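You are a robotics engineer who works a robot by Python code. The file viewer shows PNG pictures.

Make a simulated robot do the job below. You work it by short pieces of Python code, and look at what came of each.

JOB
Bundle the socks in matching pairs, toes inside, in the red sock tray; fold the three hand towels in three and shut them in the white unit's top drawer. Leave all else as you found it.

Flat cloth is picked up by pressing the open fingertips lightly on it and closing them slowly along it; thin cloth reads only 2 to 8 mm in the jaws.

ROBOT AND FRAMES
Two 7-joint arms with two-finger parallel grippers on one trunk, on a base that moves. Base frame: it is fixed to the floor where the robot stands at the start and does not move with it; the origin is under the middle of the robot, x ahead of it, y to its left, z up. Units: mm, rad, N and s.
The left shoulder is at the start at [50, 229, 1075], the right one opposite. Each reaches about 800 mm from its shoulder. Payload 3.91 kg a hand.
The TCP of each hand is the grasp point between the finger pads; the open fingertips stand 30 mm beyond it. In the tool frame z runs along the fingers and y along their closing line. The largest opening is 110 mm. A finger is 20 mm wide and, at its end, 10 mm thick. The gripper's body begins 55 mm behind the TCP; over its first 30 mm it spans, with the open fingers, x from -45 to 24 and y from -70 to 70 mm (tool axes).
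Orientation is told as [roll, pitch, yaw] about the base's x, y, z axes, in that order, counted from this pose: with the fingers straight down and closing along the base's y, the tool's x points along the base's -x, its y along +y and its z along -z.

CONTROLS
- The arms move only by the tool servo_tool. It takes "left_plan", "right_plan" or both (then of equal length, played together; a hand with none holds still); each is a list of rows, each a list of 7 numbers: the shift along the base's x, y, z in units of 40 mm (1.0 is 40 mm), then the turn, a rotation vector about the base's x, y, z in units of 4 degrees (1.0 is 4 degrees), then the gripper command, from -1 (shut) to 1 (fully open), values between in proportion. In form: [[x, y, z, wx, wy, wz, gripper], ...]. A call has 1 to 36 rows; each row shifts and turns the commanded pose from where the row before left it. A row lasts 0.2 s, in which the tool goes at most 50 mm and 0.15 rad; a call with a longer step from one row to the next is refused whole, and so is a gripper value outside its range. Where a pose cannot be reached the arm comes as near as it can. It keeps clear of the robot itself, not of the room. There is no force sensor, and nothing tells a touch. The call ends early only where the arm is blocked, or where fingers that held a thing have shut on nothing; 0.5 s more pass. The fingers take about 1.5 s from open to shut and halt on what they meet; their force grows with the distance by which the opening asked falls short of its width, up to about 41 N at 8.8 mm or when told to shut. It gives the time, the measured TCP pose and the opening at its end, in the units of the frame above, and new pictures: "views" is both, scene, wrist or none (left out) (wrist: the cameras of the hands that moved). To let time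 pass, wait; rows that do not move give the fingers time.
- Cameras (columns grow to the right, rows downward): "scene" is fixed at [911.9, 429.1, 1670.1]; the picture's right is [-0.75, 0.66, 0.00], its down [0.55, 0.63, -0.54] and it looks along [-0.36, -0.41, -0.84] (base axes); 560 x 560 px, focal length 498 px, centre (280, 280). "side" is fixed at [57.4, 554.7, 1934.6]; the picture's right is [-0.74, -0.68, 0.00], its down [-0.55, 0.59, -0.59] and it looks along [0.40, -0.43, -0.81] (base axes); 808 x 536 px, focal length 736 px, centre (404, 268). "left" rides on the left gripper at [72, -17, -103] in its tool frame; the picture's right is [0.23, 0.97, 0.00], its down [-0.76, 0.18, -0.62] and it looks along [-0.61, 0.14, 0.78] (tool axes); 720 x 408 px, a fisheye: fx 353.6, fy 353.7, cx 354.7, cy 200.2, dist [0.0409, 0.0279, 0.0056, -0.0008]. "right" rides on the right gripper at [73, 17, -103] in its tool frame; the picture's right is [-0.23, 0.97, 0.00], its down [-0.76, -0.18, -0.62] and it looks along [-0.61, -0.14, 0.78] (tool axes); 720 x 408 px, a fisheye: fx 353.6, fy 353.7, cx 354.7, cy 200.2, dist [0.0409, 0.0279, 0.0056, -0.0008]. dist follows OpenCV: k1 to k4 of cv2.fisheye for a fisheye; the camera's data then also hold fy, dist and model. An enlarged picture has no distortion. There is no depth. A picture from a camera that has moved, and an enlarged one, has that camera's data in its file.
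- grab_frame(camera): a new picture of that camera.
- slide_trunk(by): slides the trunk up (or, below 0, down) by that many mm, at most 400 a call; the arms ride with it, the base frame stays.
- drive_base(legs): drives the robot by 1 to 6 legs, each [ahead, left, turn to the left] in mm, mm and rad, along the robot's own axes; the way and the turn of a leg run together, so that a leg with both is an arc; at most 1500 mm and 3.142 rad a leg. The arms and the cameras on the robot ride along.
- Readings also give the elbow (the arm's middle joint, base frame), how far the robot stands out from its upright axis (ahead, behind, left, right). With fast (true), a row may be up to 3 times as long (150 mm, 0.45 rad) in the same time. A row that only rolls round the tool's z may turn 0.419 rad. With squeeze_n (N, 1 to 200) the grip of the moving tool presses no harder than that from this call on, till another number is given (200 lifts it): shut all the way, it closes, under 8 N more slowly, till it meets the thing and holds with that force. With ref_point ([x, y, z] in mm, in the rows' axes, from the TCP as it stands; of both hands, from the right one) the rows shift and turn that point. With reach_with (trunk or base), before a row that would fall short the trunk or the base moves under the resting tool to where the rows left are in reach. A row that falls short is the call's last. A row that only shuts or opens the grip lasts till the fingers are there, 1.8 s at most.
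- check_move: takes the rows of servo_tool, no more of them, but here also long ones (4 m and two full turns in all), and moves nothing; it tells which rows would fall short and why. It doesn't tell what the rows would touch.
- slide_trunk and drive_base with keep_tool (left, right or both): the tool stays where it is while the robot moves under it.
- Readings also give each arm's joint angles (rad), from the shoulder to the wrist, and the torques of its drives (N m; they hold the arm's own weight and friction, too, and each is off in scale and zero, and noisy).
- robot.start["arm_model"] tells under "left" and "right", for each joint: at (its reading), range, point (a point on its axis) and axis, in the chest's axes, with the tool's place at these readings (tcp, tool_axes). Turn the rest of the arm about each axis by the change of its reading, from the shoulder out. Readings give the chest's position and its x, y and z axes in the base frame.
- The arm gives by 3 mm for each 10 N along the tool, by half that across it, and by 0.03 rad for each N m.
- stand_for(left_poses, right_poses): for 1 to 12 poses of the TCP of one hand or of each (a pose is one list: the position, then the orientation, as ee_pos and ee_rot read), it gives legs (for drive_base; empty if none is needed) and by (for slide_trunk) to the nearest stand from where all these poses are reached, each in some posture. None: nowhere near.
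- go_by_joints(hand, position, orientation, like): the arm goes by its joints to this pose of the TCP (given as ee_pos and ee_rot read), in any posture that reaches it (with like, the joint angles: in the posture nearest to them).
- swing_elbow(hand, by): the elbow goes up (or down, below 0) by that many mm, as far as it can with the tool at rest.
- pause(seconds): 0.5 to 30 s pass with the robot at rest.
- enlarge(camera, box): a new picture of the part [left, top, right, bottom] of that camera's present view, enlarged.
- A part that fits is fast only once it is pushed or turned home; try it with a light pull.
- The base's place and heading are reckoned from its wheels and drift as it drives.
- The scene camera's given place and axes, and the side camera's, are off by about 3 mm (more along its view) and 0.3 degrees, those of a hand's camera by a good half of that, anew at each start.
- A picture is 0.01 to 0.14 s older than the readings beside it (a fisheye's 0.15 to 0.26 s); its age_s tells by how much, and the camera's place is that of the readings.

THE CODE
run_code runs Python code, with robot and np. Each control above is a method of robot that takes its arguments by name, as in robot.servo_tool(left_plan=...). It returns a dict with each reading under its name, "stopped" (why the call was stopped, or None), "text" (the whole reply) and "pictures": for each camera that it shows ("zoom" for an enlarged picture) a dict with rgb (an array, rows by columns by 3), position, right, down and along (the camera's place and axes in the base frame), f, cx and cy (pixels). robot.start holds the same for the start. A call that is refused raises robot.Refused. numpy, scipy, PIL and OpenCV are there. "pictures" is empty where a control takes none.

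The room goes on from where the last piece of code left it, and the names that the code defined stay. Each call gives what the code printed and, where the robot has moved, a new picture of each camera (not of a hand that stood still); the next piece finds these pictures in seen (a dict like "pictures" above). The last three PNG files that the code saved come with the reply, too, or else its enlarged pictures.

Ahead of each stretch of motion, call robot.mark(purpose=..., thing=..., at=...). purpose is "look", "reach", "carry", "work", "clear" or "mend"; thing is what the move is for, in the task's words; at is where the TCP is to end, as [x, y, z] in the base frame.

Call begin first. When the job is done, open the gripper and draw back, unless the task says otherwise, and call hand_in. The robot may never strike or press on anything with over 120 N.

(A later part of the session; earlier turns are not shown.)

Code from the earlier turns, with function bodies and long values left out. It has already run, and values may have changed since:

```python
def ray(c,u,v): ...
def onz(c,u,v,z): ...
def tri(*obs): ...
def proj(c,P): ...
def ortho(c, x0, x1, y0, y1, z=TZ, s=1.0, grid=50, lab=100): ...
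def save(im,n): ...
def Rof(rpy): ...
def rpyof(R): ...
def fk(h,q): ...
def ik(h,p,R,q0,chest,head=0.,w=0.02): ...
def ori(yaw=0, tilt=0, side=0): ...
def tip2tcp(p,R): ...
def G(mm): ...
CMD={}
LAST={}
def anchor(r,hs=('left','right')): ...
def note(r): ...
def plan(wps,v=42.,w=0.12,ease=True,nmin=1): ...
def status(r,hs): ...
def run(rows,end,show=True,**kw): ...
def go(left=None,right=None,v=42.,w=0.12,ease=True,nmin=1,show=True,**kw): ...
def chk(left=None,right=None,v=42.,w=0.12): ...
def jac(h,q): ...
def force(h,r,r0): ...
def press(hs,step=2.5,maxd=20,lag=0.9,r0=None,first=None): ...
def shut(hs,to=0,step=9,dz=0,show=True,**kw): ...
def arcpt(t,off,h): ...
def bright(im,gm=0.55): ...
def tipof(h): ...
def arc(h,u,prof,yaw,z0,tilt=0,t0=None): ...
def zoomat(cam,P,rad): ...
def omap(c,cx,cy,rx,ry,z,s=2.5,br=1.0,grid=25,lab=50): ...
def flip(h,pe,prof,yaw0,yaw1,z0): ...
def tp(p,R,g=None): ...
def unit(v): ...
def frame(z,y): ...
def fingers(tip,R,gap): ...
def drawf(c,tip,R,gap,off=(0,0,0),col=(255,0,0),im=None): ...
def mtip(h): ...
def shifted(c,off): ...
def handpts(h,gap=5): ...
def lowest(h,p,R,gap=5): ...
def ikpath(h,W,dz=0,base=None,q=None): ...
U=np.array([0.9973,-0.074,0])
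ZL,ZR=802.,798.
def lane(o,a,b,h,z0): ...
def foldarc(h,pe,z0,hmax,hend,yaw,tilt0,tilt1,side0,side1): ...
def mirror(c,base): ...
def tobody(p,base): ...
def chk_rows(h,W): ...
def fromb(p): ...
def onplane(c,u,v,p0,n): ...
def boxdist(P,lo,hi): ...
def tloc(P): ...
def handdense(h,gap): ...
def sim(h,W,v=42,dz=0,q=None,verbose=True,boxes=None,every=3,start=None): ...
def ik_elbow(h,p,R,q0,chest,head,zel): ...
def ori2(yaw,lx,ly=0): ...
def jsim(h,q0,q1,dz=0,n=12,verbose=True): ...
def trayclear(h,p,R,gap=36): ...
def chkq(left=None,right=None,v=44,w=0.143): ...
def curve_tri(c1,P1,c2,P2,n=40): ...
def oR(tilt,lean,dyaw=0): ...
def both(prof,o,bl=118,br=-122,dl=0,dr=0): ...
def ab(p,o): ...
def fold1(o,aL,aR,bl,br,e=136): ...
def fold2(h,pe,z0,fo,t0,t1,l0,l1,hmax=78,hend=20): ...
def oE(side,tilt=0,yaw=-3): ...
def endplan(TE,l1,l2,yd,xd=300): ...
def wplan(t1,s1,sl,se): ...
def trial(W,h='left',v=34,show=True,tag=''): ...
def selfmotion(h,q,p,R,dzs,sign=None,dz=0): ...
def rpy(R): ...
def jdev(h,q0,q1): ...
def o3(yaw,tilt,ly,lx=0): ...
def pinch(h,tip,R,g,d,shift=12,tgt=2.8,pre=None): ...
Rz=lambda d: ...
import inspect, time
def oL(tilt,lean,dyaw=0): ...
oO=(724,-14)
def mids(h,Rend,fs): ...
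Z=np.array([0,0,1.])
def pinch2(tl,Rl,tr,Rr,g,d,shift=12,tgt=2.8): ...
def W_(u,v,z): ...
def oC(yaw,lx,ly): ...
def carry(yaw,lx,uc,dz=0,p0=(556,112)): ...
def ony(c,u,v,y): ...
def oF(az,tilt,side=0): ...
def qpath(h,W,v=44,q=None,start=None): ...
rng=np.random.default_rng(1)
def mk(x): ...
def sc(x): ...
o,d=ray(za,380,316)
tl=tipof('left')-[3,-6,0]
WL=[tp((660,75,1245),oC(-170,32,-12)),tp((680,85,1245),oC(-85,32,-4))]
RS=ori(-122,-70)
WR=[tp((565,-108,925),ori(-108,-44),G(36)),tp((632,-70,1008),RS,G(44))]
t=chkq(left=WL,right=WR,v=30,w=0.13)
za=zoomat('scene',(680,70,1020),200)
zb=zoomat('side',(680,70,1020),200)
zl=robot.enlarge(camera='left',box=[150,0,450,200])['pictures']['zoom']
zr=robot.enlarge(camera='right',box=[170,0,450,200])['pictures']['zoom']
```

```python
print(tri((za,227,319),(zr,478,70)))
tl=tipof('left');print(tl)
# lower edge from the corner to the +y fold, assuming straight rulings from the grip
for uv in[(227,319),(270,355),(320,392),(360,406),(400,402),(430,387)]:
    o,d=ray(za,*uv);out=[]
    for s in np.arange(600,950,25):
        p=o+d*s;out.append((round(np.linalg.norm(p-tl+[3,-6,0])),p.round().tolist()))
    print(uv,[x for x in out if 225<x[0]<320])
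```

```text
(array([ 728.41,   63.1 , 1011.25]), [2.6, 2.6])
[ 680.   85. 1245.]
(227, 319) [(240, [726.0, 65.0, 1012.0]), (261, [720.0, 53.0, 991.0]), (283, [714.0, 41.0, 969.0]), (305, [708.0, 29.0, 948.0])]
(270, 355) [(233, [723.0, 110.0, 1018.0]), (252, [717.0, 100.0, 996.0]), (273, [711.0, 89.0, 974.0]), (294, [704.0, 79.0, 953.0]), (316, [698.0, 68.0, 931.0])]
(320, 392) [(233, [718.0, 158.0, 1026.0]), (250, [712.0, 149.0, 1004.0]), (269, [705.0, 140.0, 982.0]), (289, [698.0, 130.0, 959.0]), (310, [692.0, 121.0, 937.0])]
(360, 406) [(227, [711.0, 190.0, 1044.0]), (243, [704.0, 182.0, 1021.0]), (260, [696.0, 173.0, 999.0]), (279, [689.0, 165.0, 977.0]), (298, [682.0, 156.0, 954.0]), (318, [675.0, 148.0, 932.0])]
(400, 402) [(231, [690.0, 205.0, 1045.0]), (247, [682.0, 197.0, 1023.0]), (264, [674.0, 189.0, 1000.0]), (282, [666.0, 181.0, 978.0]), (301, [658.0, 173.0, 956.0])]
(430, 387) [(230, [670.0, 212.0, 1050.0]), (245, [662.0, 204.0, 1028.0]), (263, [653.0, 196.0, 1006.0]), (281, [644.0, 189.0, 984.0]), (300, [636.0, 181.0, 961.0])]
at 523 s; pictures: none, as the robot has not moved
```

```python
RS=ori(-96,-76)
WL=[tp((630,62,1245),oC(-107,31,-8))];WR=[tp((660,-52,1030),RS,G(40))]
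sim('left',WL,v=12,verbose=False);print(sim('right',WR,v=12,verbose=False))
t=chkq(left=WL,right=WR,v=9,w=0.06);print(t)
if 'every row' in t:
    robot.mark(purpose='reach',thing='blue hand towel',at=WR[-1][0].round().tolist())
    r=go(left=WL,right=WR,v=9,w=0.06);time.sleep(3.3);robot.grab_frame(camera='scene');time.sleep(3.3)
    za=zoomat('scene',(650,40,1040),150);zb=zoomat('side',(650,40,1040),150)
    zr=robot.enlarge(camera='right',box=[200,0,480,220])['pictures']['zoom']
    save(bright(za['rgb'],.8),'za');save(bright(zb['rgb'],.8),'zb');save(bright(zr['rgb'],.7),'w')
```

```text
worst {'table': 316, 'unit': 517} err 0.0 elbow ymin 271
worst {'table': 193, 'unit': 427} err 0.1 elbow ymin -535
[ 2.01  0.26 -2.25  1.49 -2.35 -0.6   1.1 ]
every row is in reach
left pos [ 614.1   67.1 1270. ] err [-0.95 -0.2  -0.46] rot err [ 0.1   0.52 -0.06] gap 3.0 q [2.21, 0.84, -1.28, 1.55, -1.4, 1.85, 2.12] elb [ 401.  283. 1226.] tq [10.43, -3.06, 4.66, -2.39, -0.2, -0.51, -0.12]
right pos [ 658.   -81.  1036.2] err [ 1.04 -0.05 -1.06] rot err [ 0.31  0.38 -0.25] gap 40.4 q [2.07, 0.21, -2.35, 1.49, -2.19, -0.66, 1.01] elb [ 447. -448. 1223.] tq [14.46, 3.06, 5.7, -2.45, 0.55, -0.25, -0.16]
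t 525.5 chest [143.3, -145.4, 1089.2] stopped None
at 528 s; pictures: scene, right, left, side, za.png, zb.png, w.png
```

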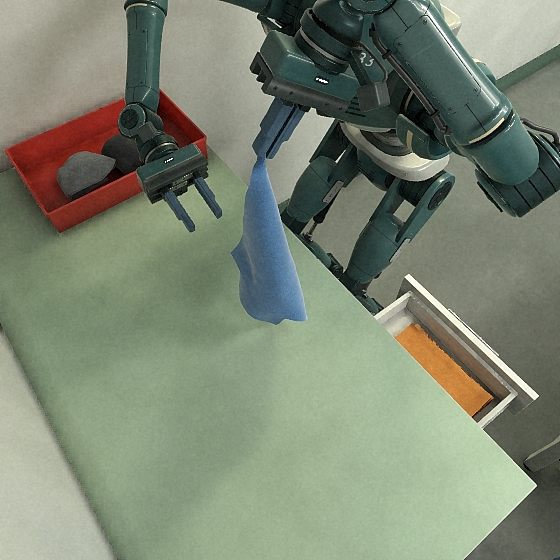

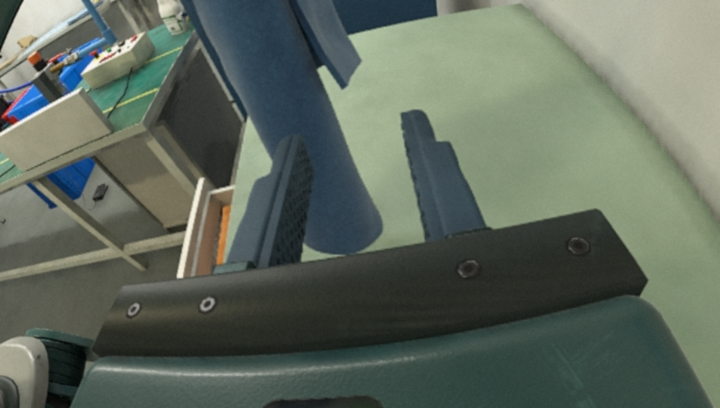

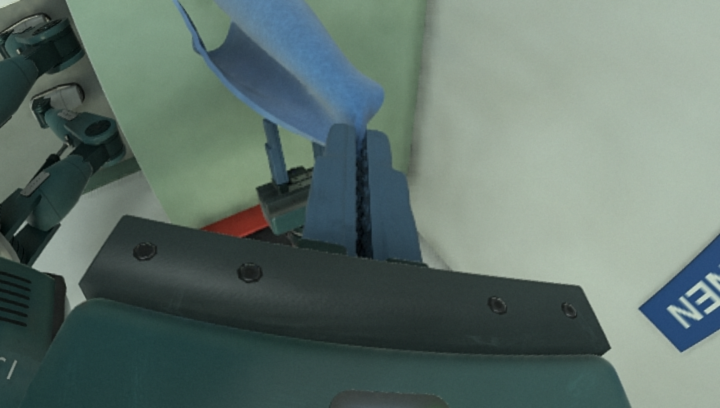

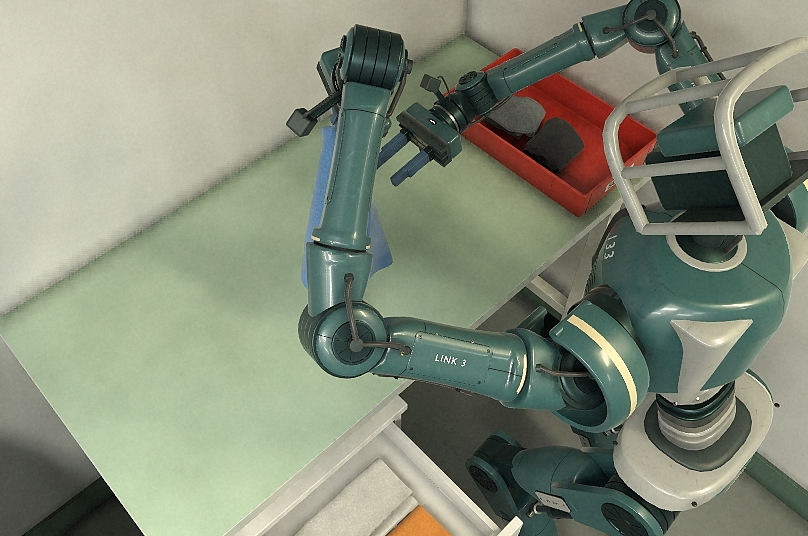

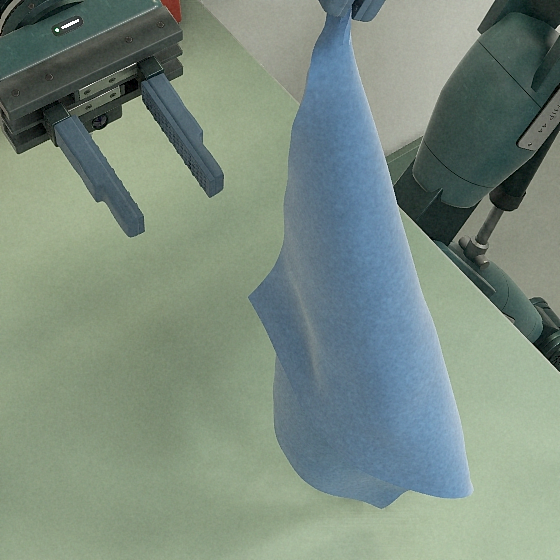

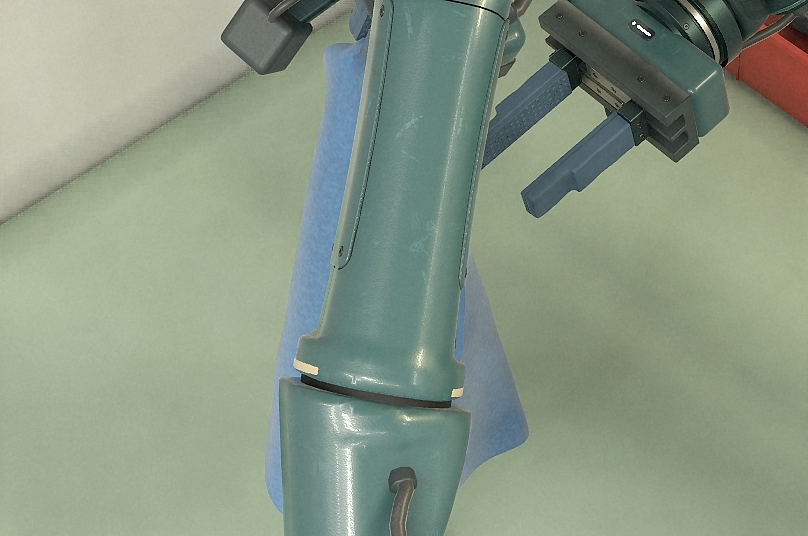

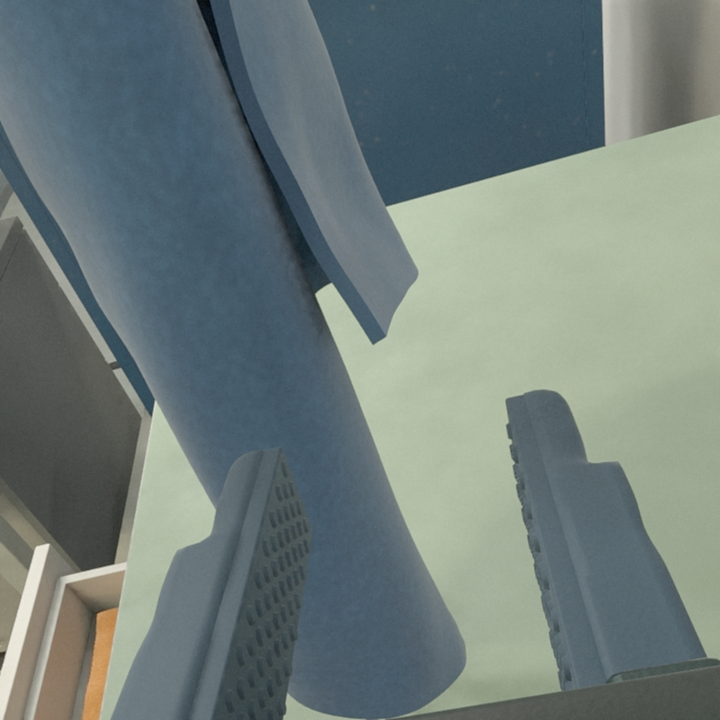

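```python
off=np.array([0,-11,0.])
zaR=dict(za);zaR['position']=za['position']+off
print(tri((zaR,248,298),(zr,381,341)),tri((za,248,298),(zr,381,341)))
E1r=[(381,341),(335,272),(300,205),(272,155),(245,90),(226,30)]
E1s=[(248,298),(265,280),(277,262),(283,245),(285,215),(288,170),(293,120)]
try: print(curve_tri(zr,E1r,zaR,E1s))
except Exception as e: print(e)
try: print(curve_tri(zr,[(385,338),(400,305),(417,273)],zaR,[(248,298),(275,348),(300,410),(325,455)]))
except Exception as e: print(e)
for uv in[(350,390),(318,300),(290,235),(240,125)]:
    print(uv,[ony(zr,*uv,y).round().tolist() for y in(15,30,45)])
```

```text
(array([ 661.84,   10.49, 1016.6 ]), [1.0, 1.0]) (array([ 660.88,   18.45, 1011.72]), [1.8, 1.8])
[[ 661.84   10.49 1016.6     1.  ]
 [ 656.64   18.36 1033.21    0.1 ]
 [ 653.37   24.58 1048.16    0.1 ]
 [ 650.6    28.18 1059.04    0.  ]
 [ 649.33   31.55 1071.9     0.  ]
 [ 649.56   34.23 1082.49    0.  ]]
[[ 663.65   31.95 1002.81    0.  ]
 [ 670.6    54.52  997.62    0.  ]
 [ 679.87   91.85  984.82    0.  ]]
(350, 390) [[651.0, 15.0, 1002.0], [649.0, 30.0, 991.0], [648.0, 45.0, 980.0]]
(318, 300) [[651.0, 15.0, 1029.0], [649.0, 30.0, 1021.0], [648.0, 45.0, 1013.0]]
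(290, 235) [[650.0, 15.0, 1047.0], [648.0, 30.0, 1040.0], [647.0, 45.0, 1033.0]]
(240, 125) [[647.0, 15.0, 1071.0], [646.0, 30.0, 1066.0], [644.0, 45.0, 1061.0]]
at 528 s; pictures: none, as the robot has not moved
```

```python
zt=np.array([0.02,np.cos(.09),-np.sin(.09)]);yt=np.array([0.97,0,0.24]);yt-=zt*(yt@zt)/(zt@zt);zt/=np.linalg.norm(zt);yt/=np.linalg.norm(yt)
RG=np.c_[np.cross(yt,zt),yt,zt];print(RG,CMD['right'][1])
gap=32;pin=np.array([654.0,32,1021]);pG=pin+yt*gap/2
W=[tp(pG-zt*42,RG,G(gap)),tp(pG,RG,G(gap))]
q=sim('right',W,v=12,verbose=False);print(q)
Ls,Rs_=both([(-6,384,44,10,12)],oO,bl=111,br=-115)
for name,Wn in dict(a=[tp((680,-40,1060),ori(-108,-62)),tp((700,-100,1130),oR(40,14,12)),tp((721,-129,1182),oR(34,16,12))],
                    b=[tp((670,-40,1060),ori(-118,-66)),tp((690,-100,1130),oR(46,14,16)),tp((721,-129,1182),oR(38,14,12))]).items():
    print(name);sim('right',Wn,v=22,every=2,q=q,start=[tip2tcp(pG,RG),RG,-1.]);print(chkq(right=W+Wn,v=22,w=0.1))
save(drawf(zr,pG,RG,gap,im=bright(zr['rgb'],.7)),'w')
```

```text
[[-0.24  0.97  0.02]
 [ 0.09  0.    1.  ]
 [ 0.97  0.24 -0.09]] [[ 0.03  0.99  0.1 ]
 [ 0.24 -0.1   0.96]
 [ 0.97  0.   -0.24]]
worst {'table': 169, 'unit': 400} err 0.0 elbow ymin -446
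[ 1.85  0.01 -2.21  1.19 -2.21 -0.73  0.76]
a
2 [ 672.28   12.66 1030.48] [1.96, 0.07, -2.25, 1.32, -2.18, -0.6, 0.85] 0.0 [ 465.65 -405.15 1196.11] {'table': 188, 'unit': 423}
4 [ 676.52  -15.91 1044.43] [2.17, 0.07, -2.36, 1.45, -2.14, -0.5, 1.08] 0.0 [ 438.45 -407.05 1251.62] {'table': 223, 'unit': 450}
6 [ 680.54  -44.12 1063.23] [2.39, -0.01, -2.53, 1.49, -2.17, -0.52, 1.38] 0.0 [ 399.28 -381.29 1304.4 ] {'table': 251, 'unit': 475}
8 [ 687.93  -71.83 1092.5 ] [2.49, -0.0, -2.54, 1.43, -2.56, -0.56, 1.72] 0.0 [ 377.41 -382.   1325.05] {'table': 280, 'unit': 510}
10 [ 698.97  -97.85 1127.04] [2.55, 0.0, -2.54, 1.34, -2.83, -0.67, 1.91] 4.3 [ 363.32 -381.92 1336.43] {'table': 315, 'unit': 551}
12 [ 711.87 -118.57 1161.6 ] [2.54, 0.04, -2.54, 1.25, -2.83, -0.76, 1.88] 17.6 [ 363.11 -394.42 1336.05] {'table': 317, 'unit': 590}
14 [ 721. -129. 1182.] [2.53, 0.05, -2.54, 1.17, -2.83, -0.83, 1.87] 24.5 [ 366.39 -397.78 1333.27] {'table': 317, 'unit': 613}
worst {'table': 176, 'unit': 408} err 24.5 elbow ymin -410
right hand would fall short: row 17, 18, 19, 20 (row 17: joint 3, 5 at its end (1 is at the shoulder); short by 12.0 mm and 0.035 rad; another posture of the arm reaches the last pose; with reach_with the robot looks for a place from which the rows are in reach)
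b
2 [ 666.75   16.18 1028.71] [1.92, 0.1, -2.18, 1.38, -2.13, -0.53, 0.75] 0.0 [ 468.19 -415.43 1185.53] {'table': 183, 'unit': 417}
4 [ 666.78   -8.7  1040.43] [2.03, 0.19, -2.15, 1.57, -2.01, -0.26, 0.78] 0.0 [ 451.24 -442.05 1216.47] {'table': 211, 'unit': 445}
6 [ 669.44  -35.13 1056.8 ] [2.2, 0.21, -2.19, 1.68, -1.9, -0.08, 0.91] 0.0 [ 425.91 -447.49 1258.92] {'table': 244, 'unit': 466}
8 [ 673.38  -62.19 1081.09] [2.51, 0.04, -2.51, 1.65, -2.02, -0.33, 1.27] 0.1 [ 371.05 -392.68 1329.92] {'table': 269, 'unit': 496}
10 [ 684.24  -89.39 1115.11] [2.58, 0.04, -2.54, 1.54, -2.57, -0.45, 1.74] 0.1 [ 353.23 -393.65 1343.31] {'table': 302, 'unit': 536}
12 [ 698.18 -110.92 1147.51] [2.59, 0.05, -2.54, 1.38, -2.83, -0.64, 1.93] 2.3 [ 352.02 -395.08 1344.06] {'table': 317, 'unit': 573}
14 [ 716.33 -126.   1175.56] [2.53, 0.06, -2.54, 1.2, -2.83, -0.81, 1.89] 14.7 [ 365.43 -399.23 1333.89] {'table': 317, 'unit': 605}
15 [ 721. -129. 1182.] [2.51, 0.06, -2.54, 1.15, -2.83, -0.86, 1.89] 17.3 [ 369.62 -398.59 1330.63] {'table': 317, 'unit': 612}
worst {'table': 174, 'unit': 405} err 17.3 elbow ymin -449
right hand would fall short: row 19, 20, 21 (row 19: joint 3, 5 at its end (1 is at the shoulder); short by 7.0 mm and 0.017 rad; another posture of the arm reaches the last pose; with reach_with the robot looks for a place from which the rows are in reach)
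at 528 s; pictures: scene, side, w.png
```

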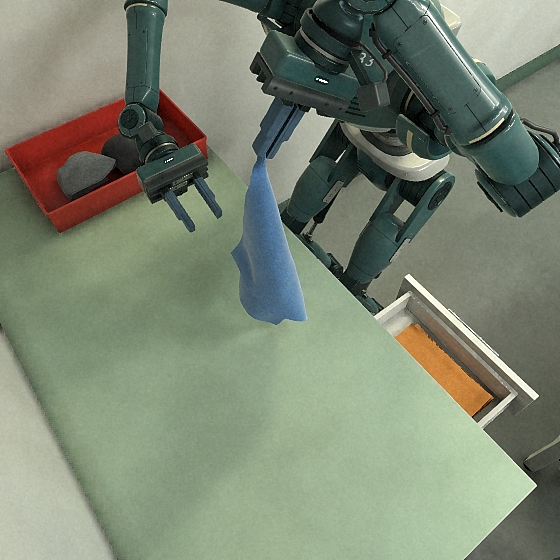

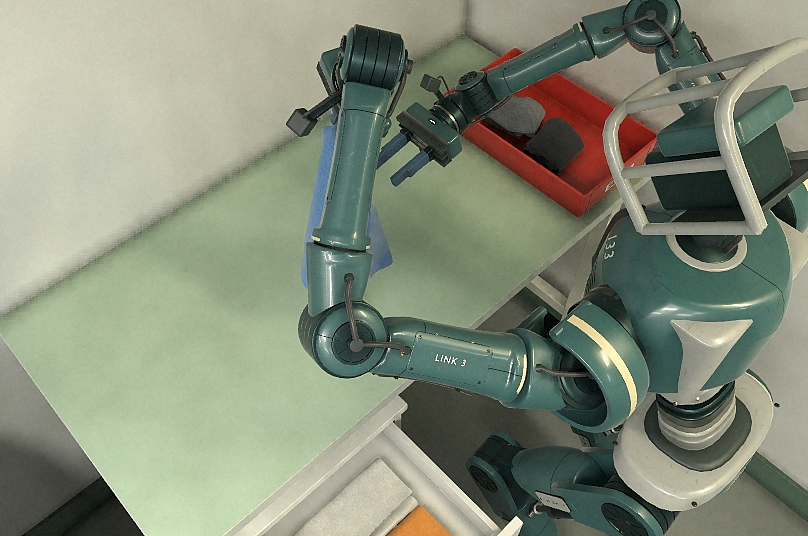

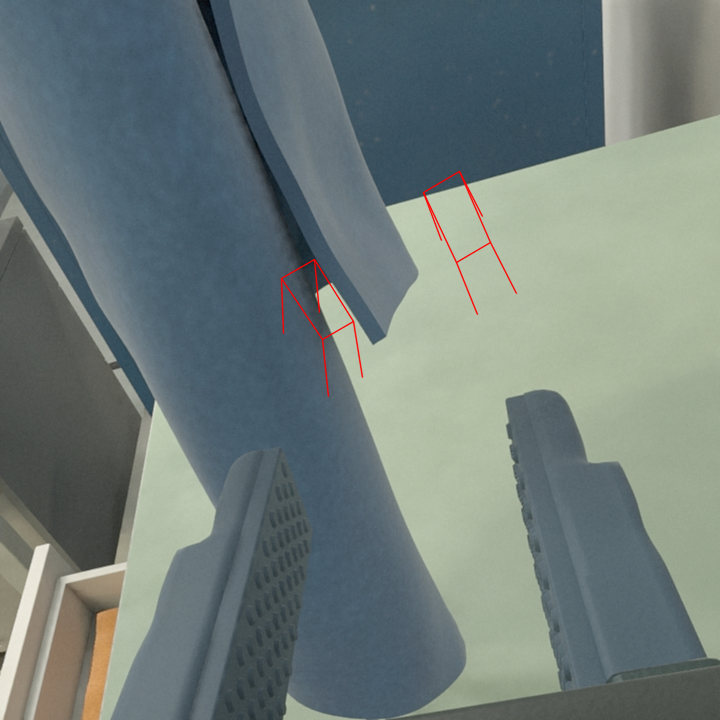

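```python
pin=np.array([651.8,32,1021]);pG=pin+yt*gap/2
W=[tp(pG-zt*42,RG,G(gap)),tp(pG,RG,G(gap))]
robot.mark(purpose='reach',thing='blue hand towel',at=W[-1][0].round().tolist())
r=go(right=W,v=[14,10],w=0.08);time.sleep(1)
za=zoomat('scene',(660,30,1030),80);zr=robot.enlarge(camera='right',box=[260,20,450,210])['pictures']['zoom']
save(bright(za['rgb'],.8),'za');save(bright(zr['rgb'],.7),'w')
```

```text
right pos [ 668.1    2.5 1027. ] err [ 1.37  0.34 -0.54] rot err [ 0.35  0.56 -0.11] gap 32.0 q [1.84, 0.02, -2.2, 1.2, -2.21, -0.72, 0.75] elb [ 477. -391. 1162.] tq [15.63, 2.33, 6.0, -2.28, 0.54, -0.4, -0.15]
t 530.0 chest [143.3, -145.4, 1089.2] stopped None
at 531 s; pictures: scene, right, side, za.png, w.png
```

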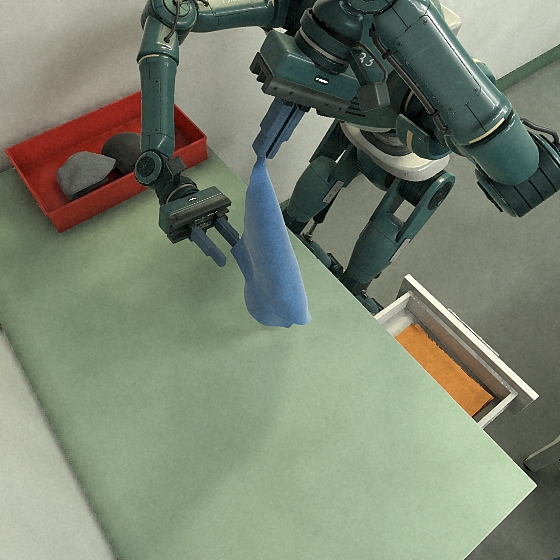

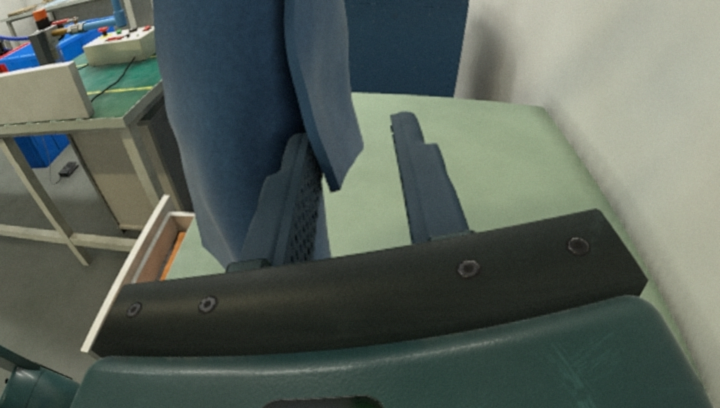

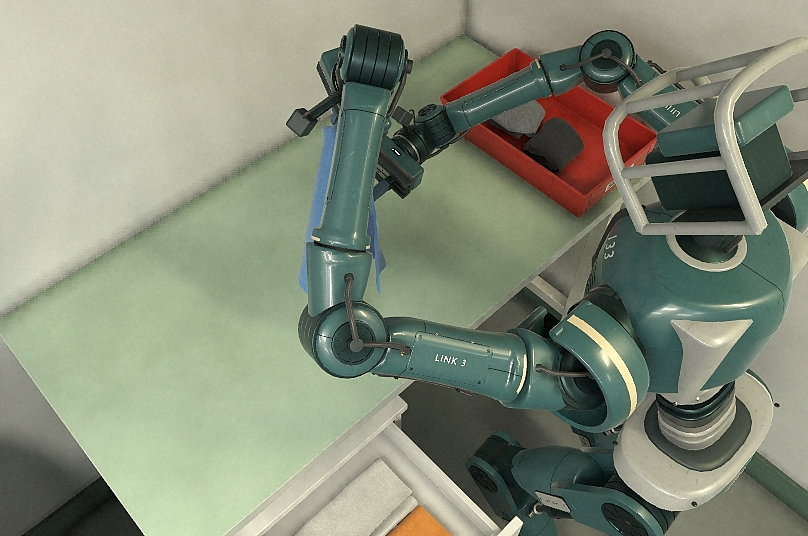

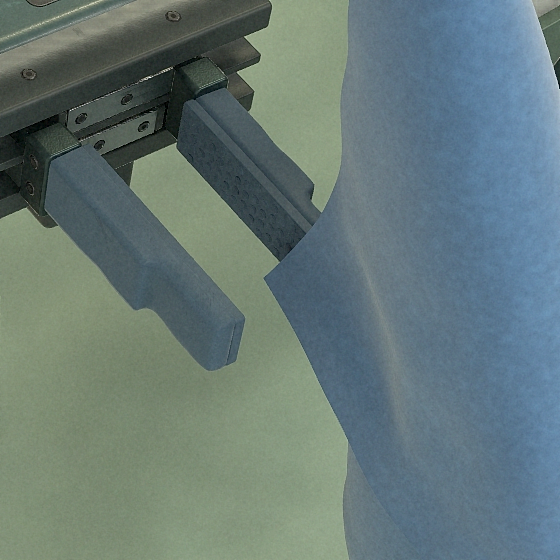

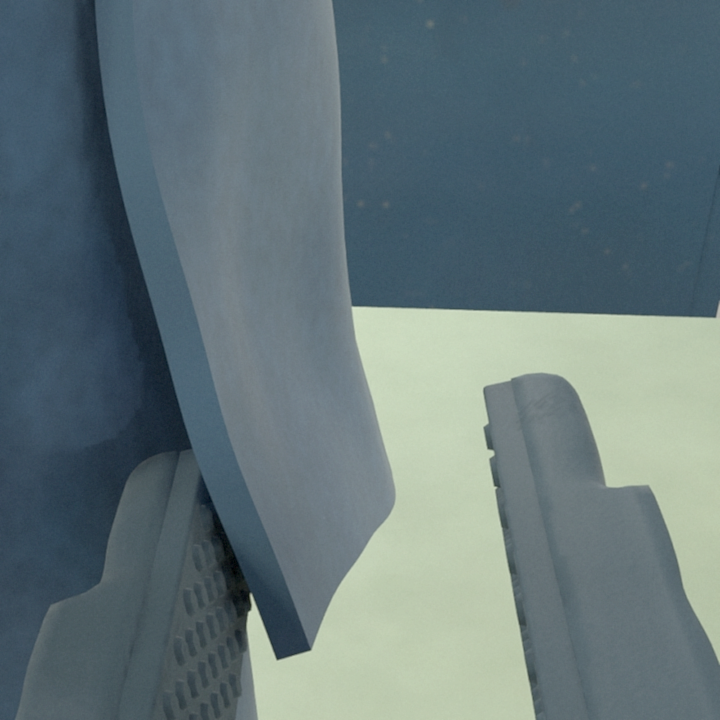

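```python
zaR=dict(za);zaR['position']=za['position']+off
p,e=tri((zaR,264,279),(zr,303,653));mt,Rm=mtip('right');print(p,e,Rm.T@(p-mt))
# use the outer fingertip as a reference for the scene offset
for nm,pt in(('tip top inner',mt+Rm@[10,16,0]),('tip top outer',mt+Rm@[10,26,0]),('tip bottom outer',mt+Rm@[-10,26,0])): print(nm,proj(zaR,pt),proj(zr,pt))
save(drawf(zaR,mt,Rm,32,im=bright(za['rgb'],.8)),'za')
```

```text
[ 660.66    7.7  1018.75] [1.2, 1.2] [ -5.84  -9.15 -24.28]
tip top inner [250.62 338.14] [472.13 381.96]
tip top outer [221.85 352.51] [556.78 363.61]
tip bottom outer [211.77 396.94] [576.93 509.33]
at 531 s; pictures: za.png
```

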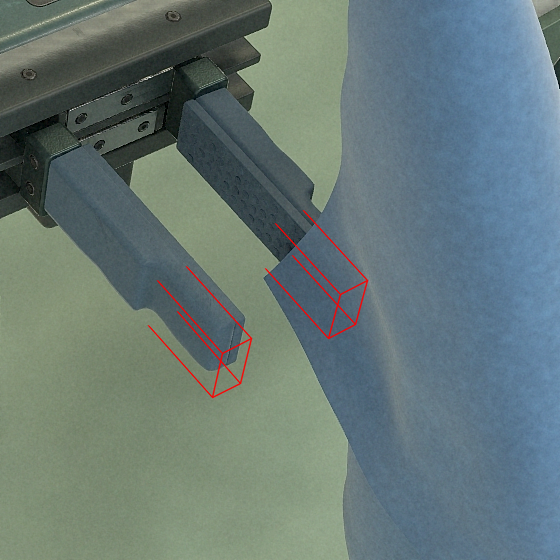

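```python
a=CMD['right'][0].copy()
r=go(right=[(a-yt*11-Z*2,None,G(3)),(None,None,G(0))],v=3,ease=False,views='wrist')
zr=robot.enlarge(camera='right',box=[260,20,450,210])['pictures']['zoom'];save(bright(zr['rgb'],.7),'w')
print(np.linalg.norm(tipof('left')-tipof('right')))
def qp(h,W,v=24):
    rows,end,path=plan({h:W},v,0.11)
    P,Rs,g=path[h];q=np.array(LAST[h+'_joint angles'])
    ch=np.array(LAST['chest position']);hd=LAST['robot x, y, heading'][2];Q=[];E=0;ey=0
    for i in range(1,len(P)):
        q,e1,e2,el=ik(h,P[i],Rs[i].as_matrix(),q,ch,hd);Q.append(q);E=max(E,e1+100*e2);ey=min(ey,el[1])
    return np.array(Q),E,ey
RE=oR(36,15,10);pe=np.array([721,-129,1182.])
def mkR(x): return [tp(x[:3],ori(x[3],x[4],x[5])),tp(x[6:9],ori(x[9],x[10],x[11])),tp(pe,RE)]
res=[];t0_=time.time()
while time.time()-t0_<40:
    x=rng.uniform([620,-50,1020,-140,-85,-10, 640,-110,1060,-135,-65,-10],[690,10,1070,-100,-45,15, 720,-60,1140,-100,-30,15])
    Q,E,ey=qp('right',mkR(x))
    if Q[-1,5]>0 and E<1: res.append((np.abs(np.diff(Q,axis=0)).max(),len(Q),ey,Q[-1],x))
print(len(res))
for x in sorted(res,key=lambda x:x[0]+.01*x[1])[:8]: print(round(x[0],2),x[1],round(x[2]),x[3],x[4].round())
```

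```text
right pos [ 658.     2.2 1022.5] err [ 1.95  0.06 -0.4 ] rot err [ 0.36  0.56 -0.28] gap 2.8 q [1.84, 0.04, -2.18, 1.26, -2.2, -0.69, 0.71] elb [ 477. -398. 1161.] tq [15.95, 2.49, 6.09, -2.19, 0.43, -0.51, -0.12]
t 533.6 chest [143.3, -145.3, 1089.2] stopped None
228.35247418143427
80
0.19 19 -481 [ 2.07  0.21 -1.53  1.03 -1.08  1.23 -0.58] [ 643.    6. 1046. -124.  -54.    3.  642.  -65. 1094. -130.  -46.   -1.]
0.23 16 -496 [ 2.05  0.21 -1.5   1.03 -1.11  1.24 -0.58] [ 642.  -35. 1036. -116.  -68.    1.  666.  -95. 1112. -125.  -45.    6.]
0.22 17 -491 [ 2.1   0.21 -1.6   1.03 -1.02  1.2  -0.6 ] [ 625.   -1. 1066. -102.  -82.    3.  699.  -99. 1131. -128.  -47.   10.]
0.22 17 -494 [ 2.04  0.21 -1.48  1.03 -1.13  1.25 -0.57] [ 632.  -39. 1033. -106.  -63.   12.  700.  -62. 1113. -129.  -46.    8.]
0.21 19 -488 [ 2.06  0.21 -1.53  1.03 -1.09  1.23 -0.58] [ 677.  -28. 1050. -115.  -74.    2.  662.  -96. 1112. -134.  -38.    2.]
0.22 18 -513 [ 2.1   0.21 -1.59  1.03 -1.02  1.2  -0.6 ] [ 647.  -15. 1055. -121.  -59.    2.  690. -104. 1122. -116.  -58.    1.]
0.23 18 -466 [ 2.11  0.21 -1.63  1.03 -0.99  1.18 -0.61] [ 679.   -7. 1069. -126.  -60.    1.  651.  -84. 1116. -125.  -39.   12.]
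0.24 17 -456 [ 1.99  0.2  -1.38  1.03 -1.23  1.3  -0.55] [ 670.    4. 1036. -123.  -68.    1.  689.  -69. 1106. -121.  -45.   13.]
at 534 s; pictures: scene, right, side, w.png
```

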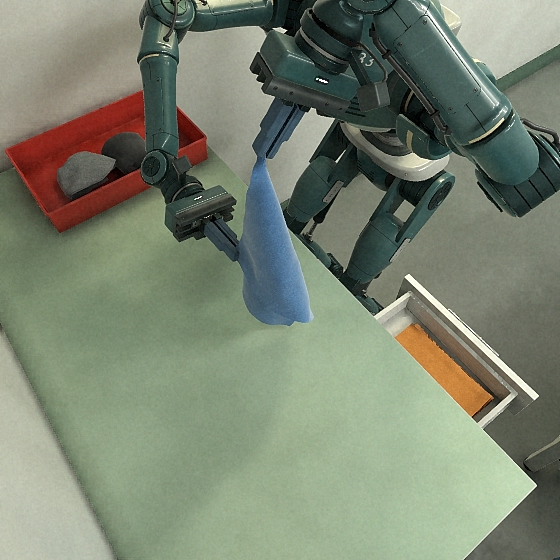

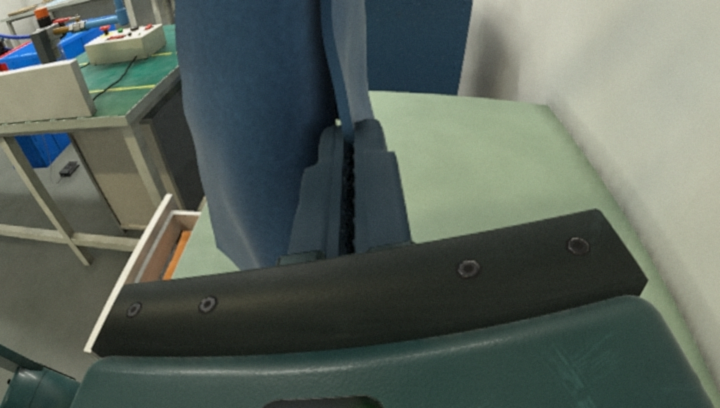

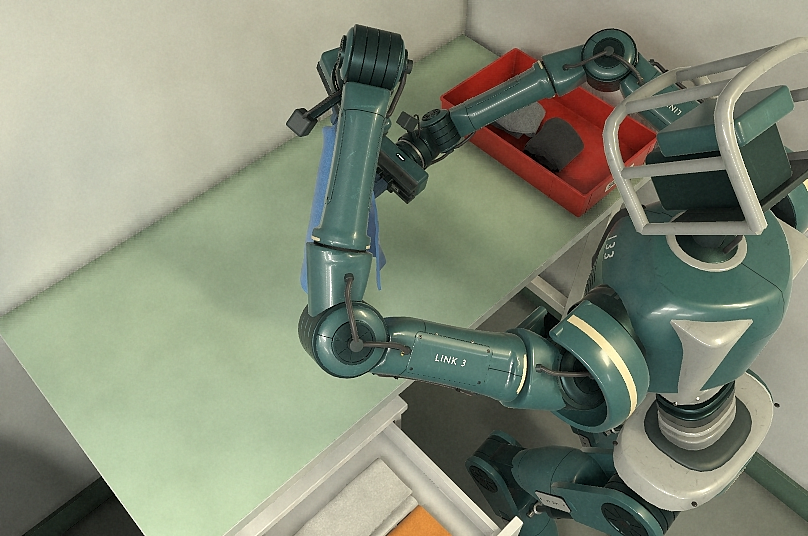

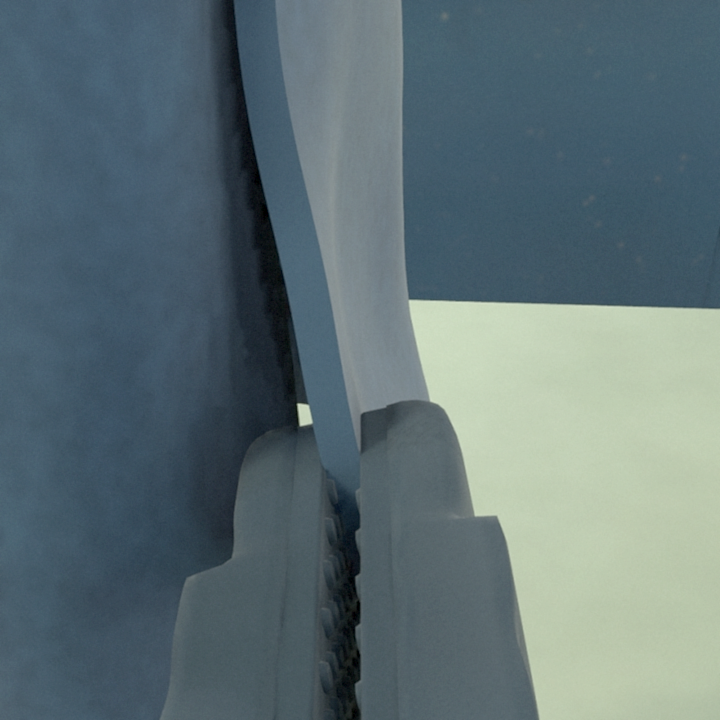

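```python
RE=oR(32,17,10)
WR=[tp((645,-20,1048),ori(-122,-62,2)),tp((672,-90,1112),ori(-128,-45,4)),tp((721,-128,1182),RE)]
WL=[tp((655,70,1241),oC(-163,30,-14)),tp((695,85,1226),oC(-216,25,-26)),tp((738,96,1186),oL(43,10,12))]
print(sim('left',WL,v=24,verbose=False),sim('right',WR,v=24,verbose=False))
rows,end,path=plan({'left':WL,'right':WR},24,0.125)
T_=[path[h][0]+30*path[h][1].as_matrix()[:,:,2] for h in('left','right')];print(np.linalg.norm(T_[0]-T_[1],axis=1).round())
t=chkq(left=WL,right=WR,v=24,w=0.125);print(t)
if 'every row' in t:
    robot.mark(purpose='work',thing='blue hand towel',at=WL[-1][0].round().tolist())
    r=go(left=WL,right=WR,v=24,w=0.125);time.sleep(3.3);robot.grab_frame(camera='scene');time.sleep(3.3)
    za=robot.enlarge(camera='scene',box=[90,110,330,370])['pictures']['zoom'];zb=robot.enlarge(camera='side',box=[190,40,520,280])['pictures']['zoom']
    save(bright(za['rgb'],.8),'za');save(bright(zb['rgb'],.8),'zb')
```

```text
worst {'table': 286, 'unit': 502} err 0.0 elbow ymin 264
worst {'table': 168, 'unit': 398} err 0.1 elbow ymin -476
[ 1.82  0.77 -1.02  0.91 -1.2   1.76 -1.03] [ 2.06  0.17 -1.49  1.02 -1.18  1.29 -0.55]
[228. 228. 226. 224. 222. 220. 217. 215. 214. 212. 211. 209. 208. 207. 208. 209. 210. 210. 211. 212. 214. 218. 222. 225.]
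every row is in reach
left pos [ 729.5  116.4 1206.2] err [-1.99 -0.15 -0.67] rot err [-0.25 -0.26  0.53] gap 2.8 q [1.81, 0.78, -1.01, 0.94, -1.19, 1.74, -1.02] elb [ 449.  268. 1155.] tq [14.53, -2.21, 4.18, 0.68, 0.51, -0.55, -0.01]
right pos [ 709.9 -142.7 1205.1] err [ 0.1   0.17 -0.43] rot err [ 0.29 -0.02 -0.45] gap 2.8 q [2.04, 0.18, -1.46, 1.03, -1.21, 1.29, -0.53] elb [ 446. -434. 1233.] tq [15.55, 2.89, 5.42, -1.22, -0.09, -0.64, -0.17]
t 539.7 chest [143.2, -145.2, 1090.1] stopped None
at 543 s; pictures: scene, right, left, side, za.png, zb.png
```

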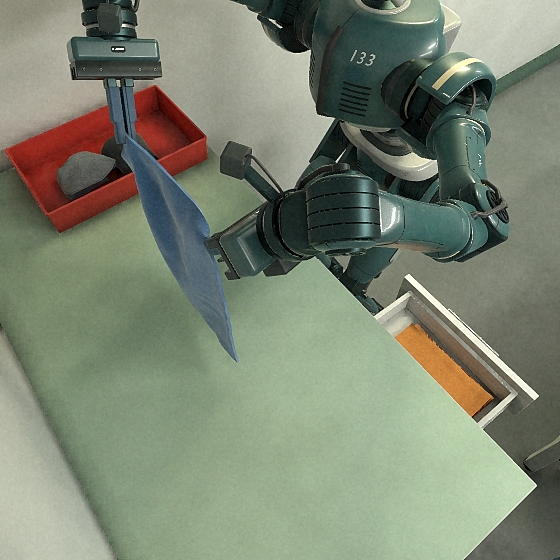

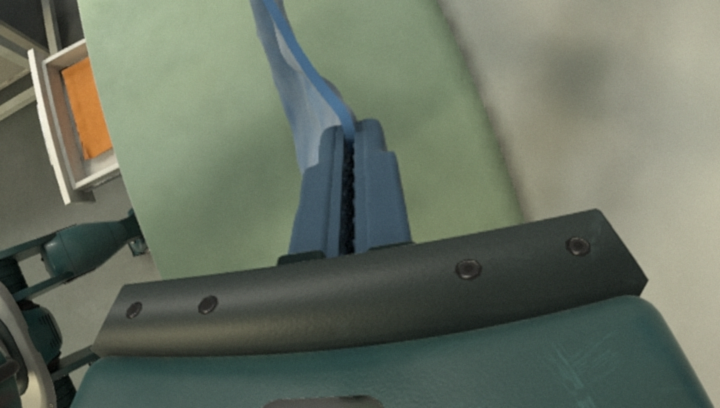

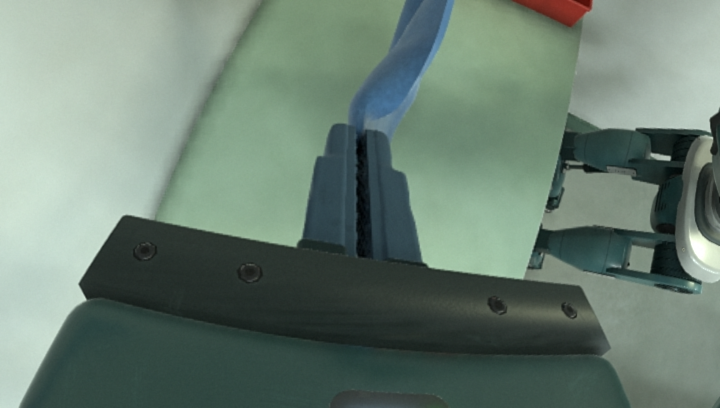

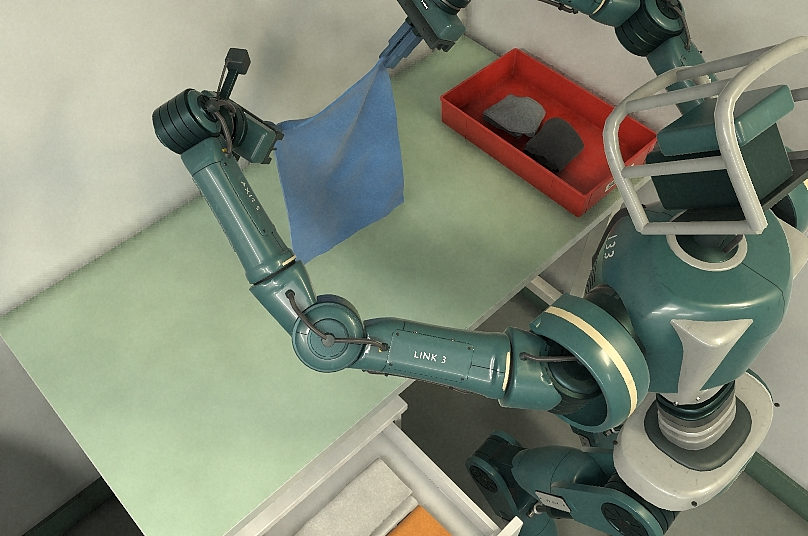

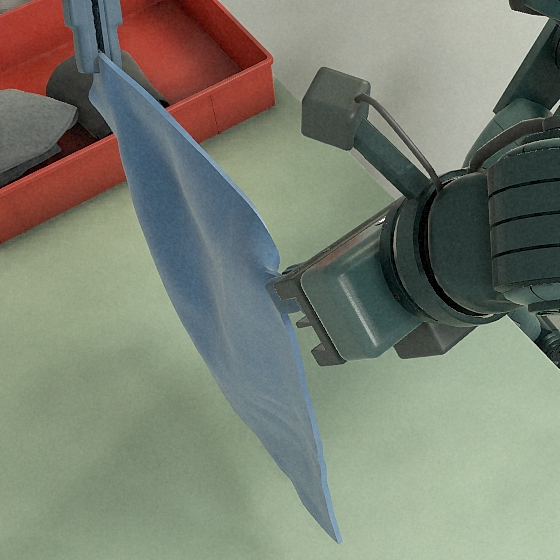

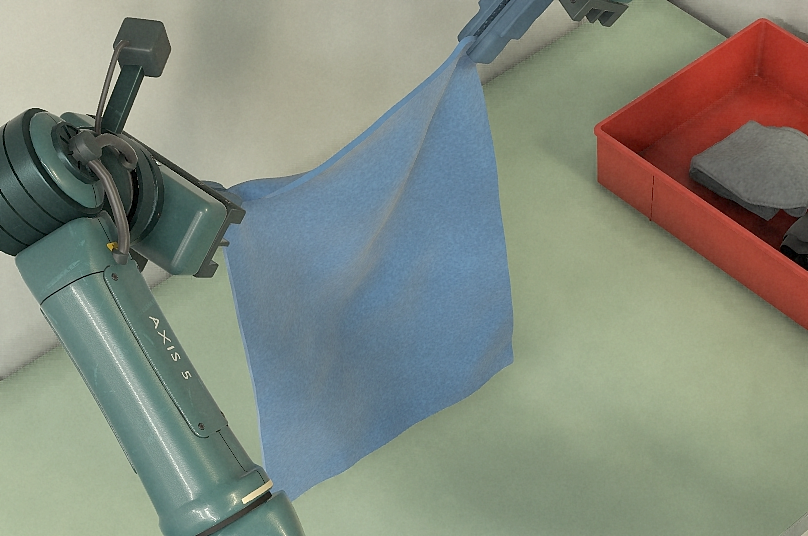

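```python
def onplane(c,u,v,a=-6):
    o,d=ray(c,u,v);p0=lane(oO,-a,0,0,0);s=((p0-o)@U)/(d@U);return o+s*d
for a in(-16,-2,12):
    print(a,'side R',onplane(zb,512,363,a),'mid',onplane(zb,400,432,a),'L',onplane(zb,293,499,a),'scene L',onplane(za,341,543,a))
print(curve_tri(zb,[(512,363),(470,393),(400,432),(340,473),(295,498)],za,[(190,335),(230,400),(260,440),(295,485),(312,520),(341,543)]))
print(curve_tri(zb,[(465,42),(430,80),(380,122),(330,158),(290,175),(250,180)],za,[(100,55),(135,82),(170,112),(210,160),(250,207),(272,243),(280,265)]))
```

```text
-16 side R [ 728.35 -171.58  807.04] mid [738.21 -38.71 820.25] L [746.88  78.15 830.5 ] scene L [751.92 146.11 934.26]
-2 side R [ 715.36 -157.51  828.88] mid [725.03 -27.21 841.83] L [733.53  87.38 851.89] scene L [735.76 117.52 859.93]
12 side R [ 702.36 -143.45  850.72] mid [711.84 -15.72 863.41] L [720.17  96.61 873.27] scene L [719.6   88.93 785.6 ]
[[ 707.17 -147.7   841.83    1.2 ]
 [ 713.75 -101.76  837.31    0.1 ]
 [ 723.8   -26.    843.74    0.2 ]
 [ 728.56   39.76  845.43    0.1 ]
 [ 737.39   82.46  845.      0.1 ]]
[[ 716.96 -111.4  1203.35    0.1 ]
 [ 711.07  -70.32 1198.28    0.  ]
 [ 710.38  -21.19 1192.95    0.1 ]
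 [ 712.84   23.63 1188.73    0.1 ]
 [ 717.8    54.52 1191.77    0.2 ]
 [ 725.71   81.36 1200.18    0.1 ]]
at 543 s; pictures: none, as the robot has not moved
```

```python
P2=[(-12,356,42,10,9),(32,328,40,9,4),(94,266,38,6,0),(164,195,35,2,0),(229,124,32,-4,0)]
L=[tp(lane(oO,-a,113,h+1.5,ZL),oL(t,l,dy)) for a,h,t,l,dy in P2]
R=[tp(lane(oO,-a,b,h,ZR),oR(t-k,l+k2,dy)) for (a,h,t,l,dy),b,k,k2 in zip(P2,(-120,-122,-122,-122,-122),(10,9,8,7,6),(6,4,2,0,0))]
print(sim('left',L,v=26,verbose=False),sim('right',R,v=26,verbose=False))
t=chkq(left=L,right=R,v=26,w=0.1);print(t)
if 'every row' in t:
    robot.mark(purpose='work',thing='blue hand towel',at=L[-1][0].round().tolist())
    r=go(left=L,right=R,v=[16,22,26,26,26],w=0.1)
    time.sleep(1.5)
    za=zoomat('scene',(640,-10,802),230);zb=zoomat('side',(640,-10,802),200)
    save(omap(za,630,-10,170,190,804,s=2.5,br=.8),'ma');save(omap(zb,630,-10,170,190,804,s=2.5,br=.8),'mb')
```

```text
worst {'table': 119, 'unit': 332} err 0.0 elbow ymin 262
worst {'table': 114, 'unit': 380} err 0.0 elbow ymin -513
[ 1.25  1.52 -1.16  2.05 -1.03  1.43 -1.03] [ 1.77  0.44 -1.68  2.02 -1.34  1.02 -0.02]
every row is in reach
left pos [505.5 130.7 952.5] err [-1.41 -0.66 -0.38] rot err [-0.02 -0.6   0.25] gap 2.8 q [1.18, 1.53, -1.09, 2.07, -1.03, 1.42, -1.03] elb [ 265.  385. 1087.] tq [7.04, 4.26, 5.88, -1.01, 0.62, -0.04, -0.03]
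right pos [ 489.  -132.   947.9] err [ 1.5  -0.02 -1.  ] rot err [ 0.13 -0.05 -0.58] gap 2.8 q [1.76, 0.44, -1.67, 2.02, -1.35, 1.02, -0.01] elb [ 450. -513. 1143.] tq [12.47, 1.93, 6.91, -0.66, 0.13, -0.26, -0.15]
t 547.2 chest [143.2, -145.4, 1089.4] stopped None
at 547 s; pictures: scene, right, left, side, ma.png, mb.png
```

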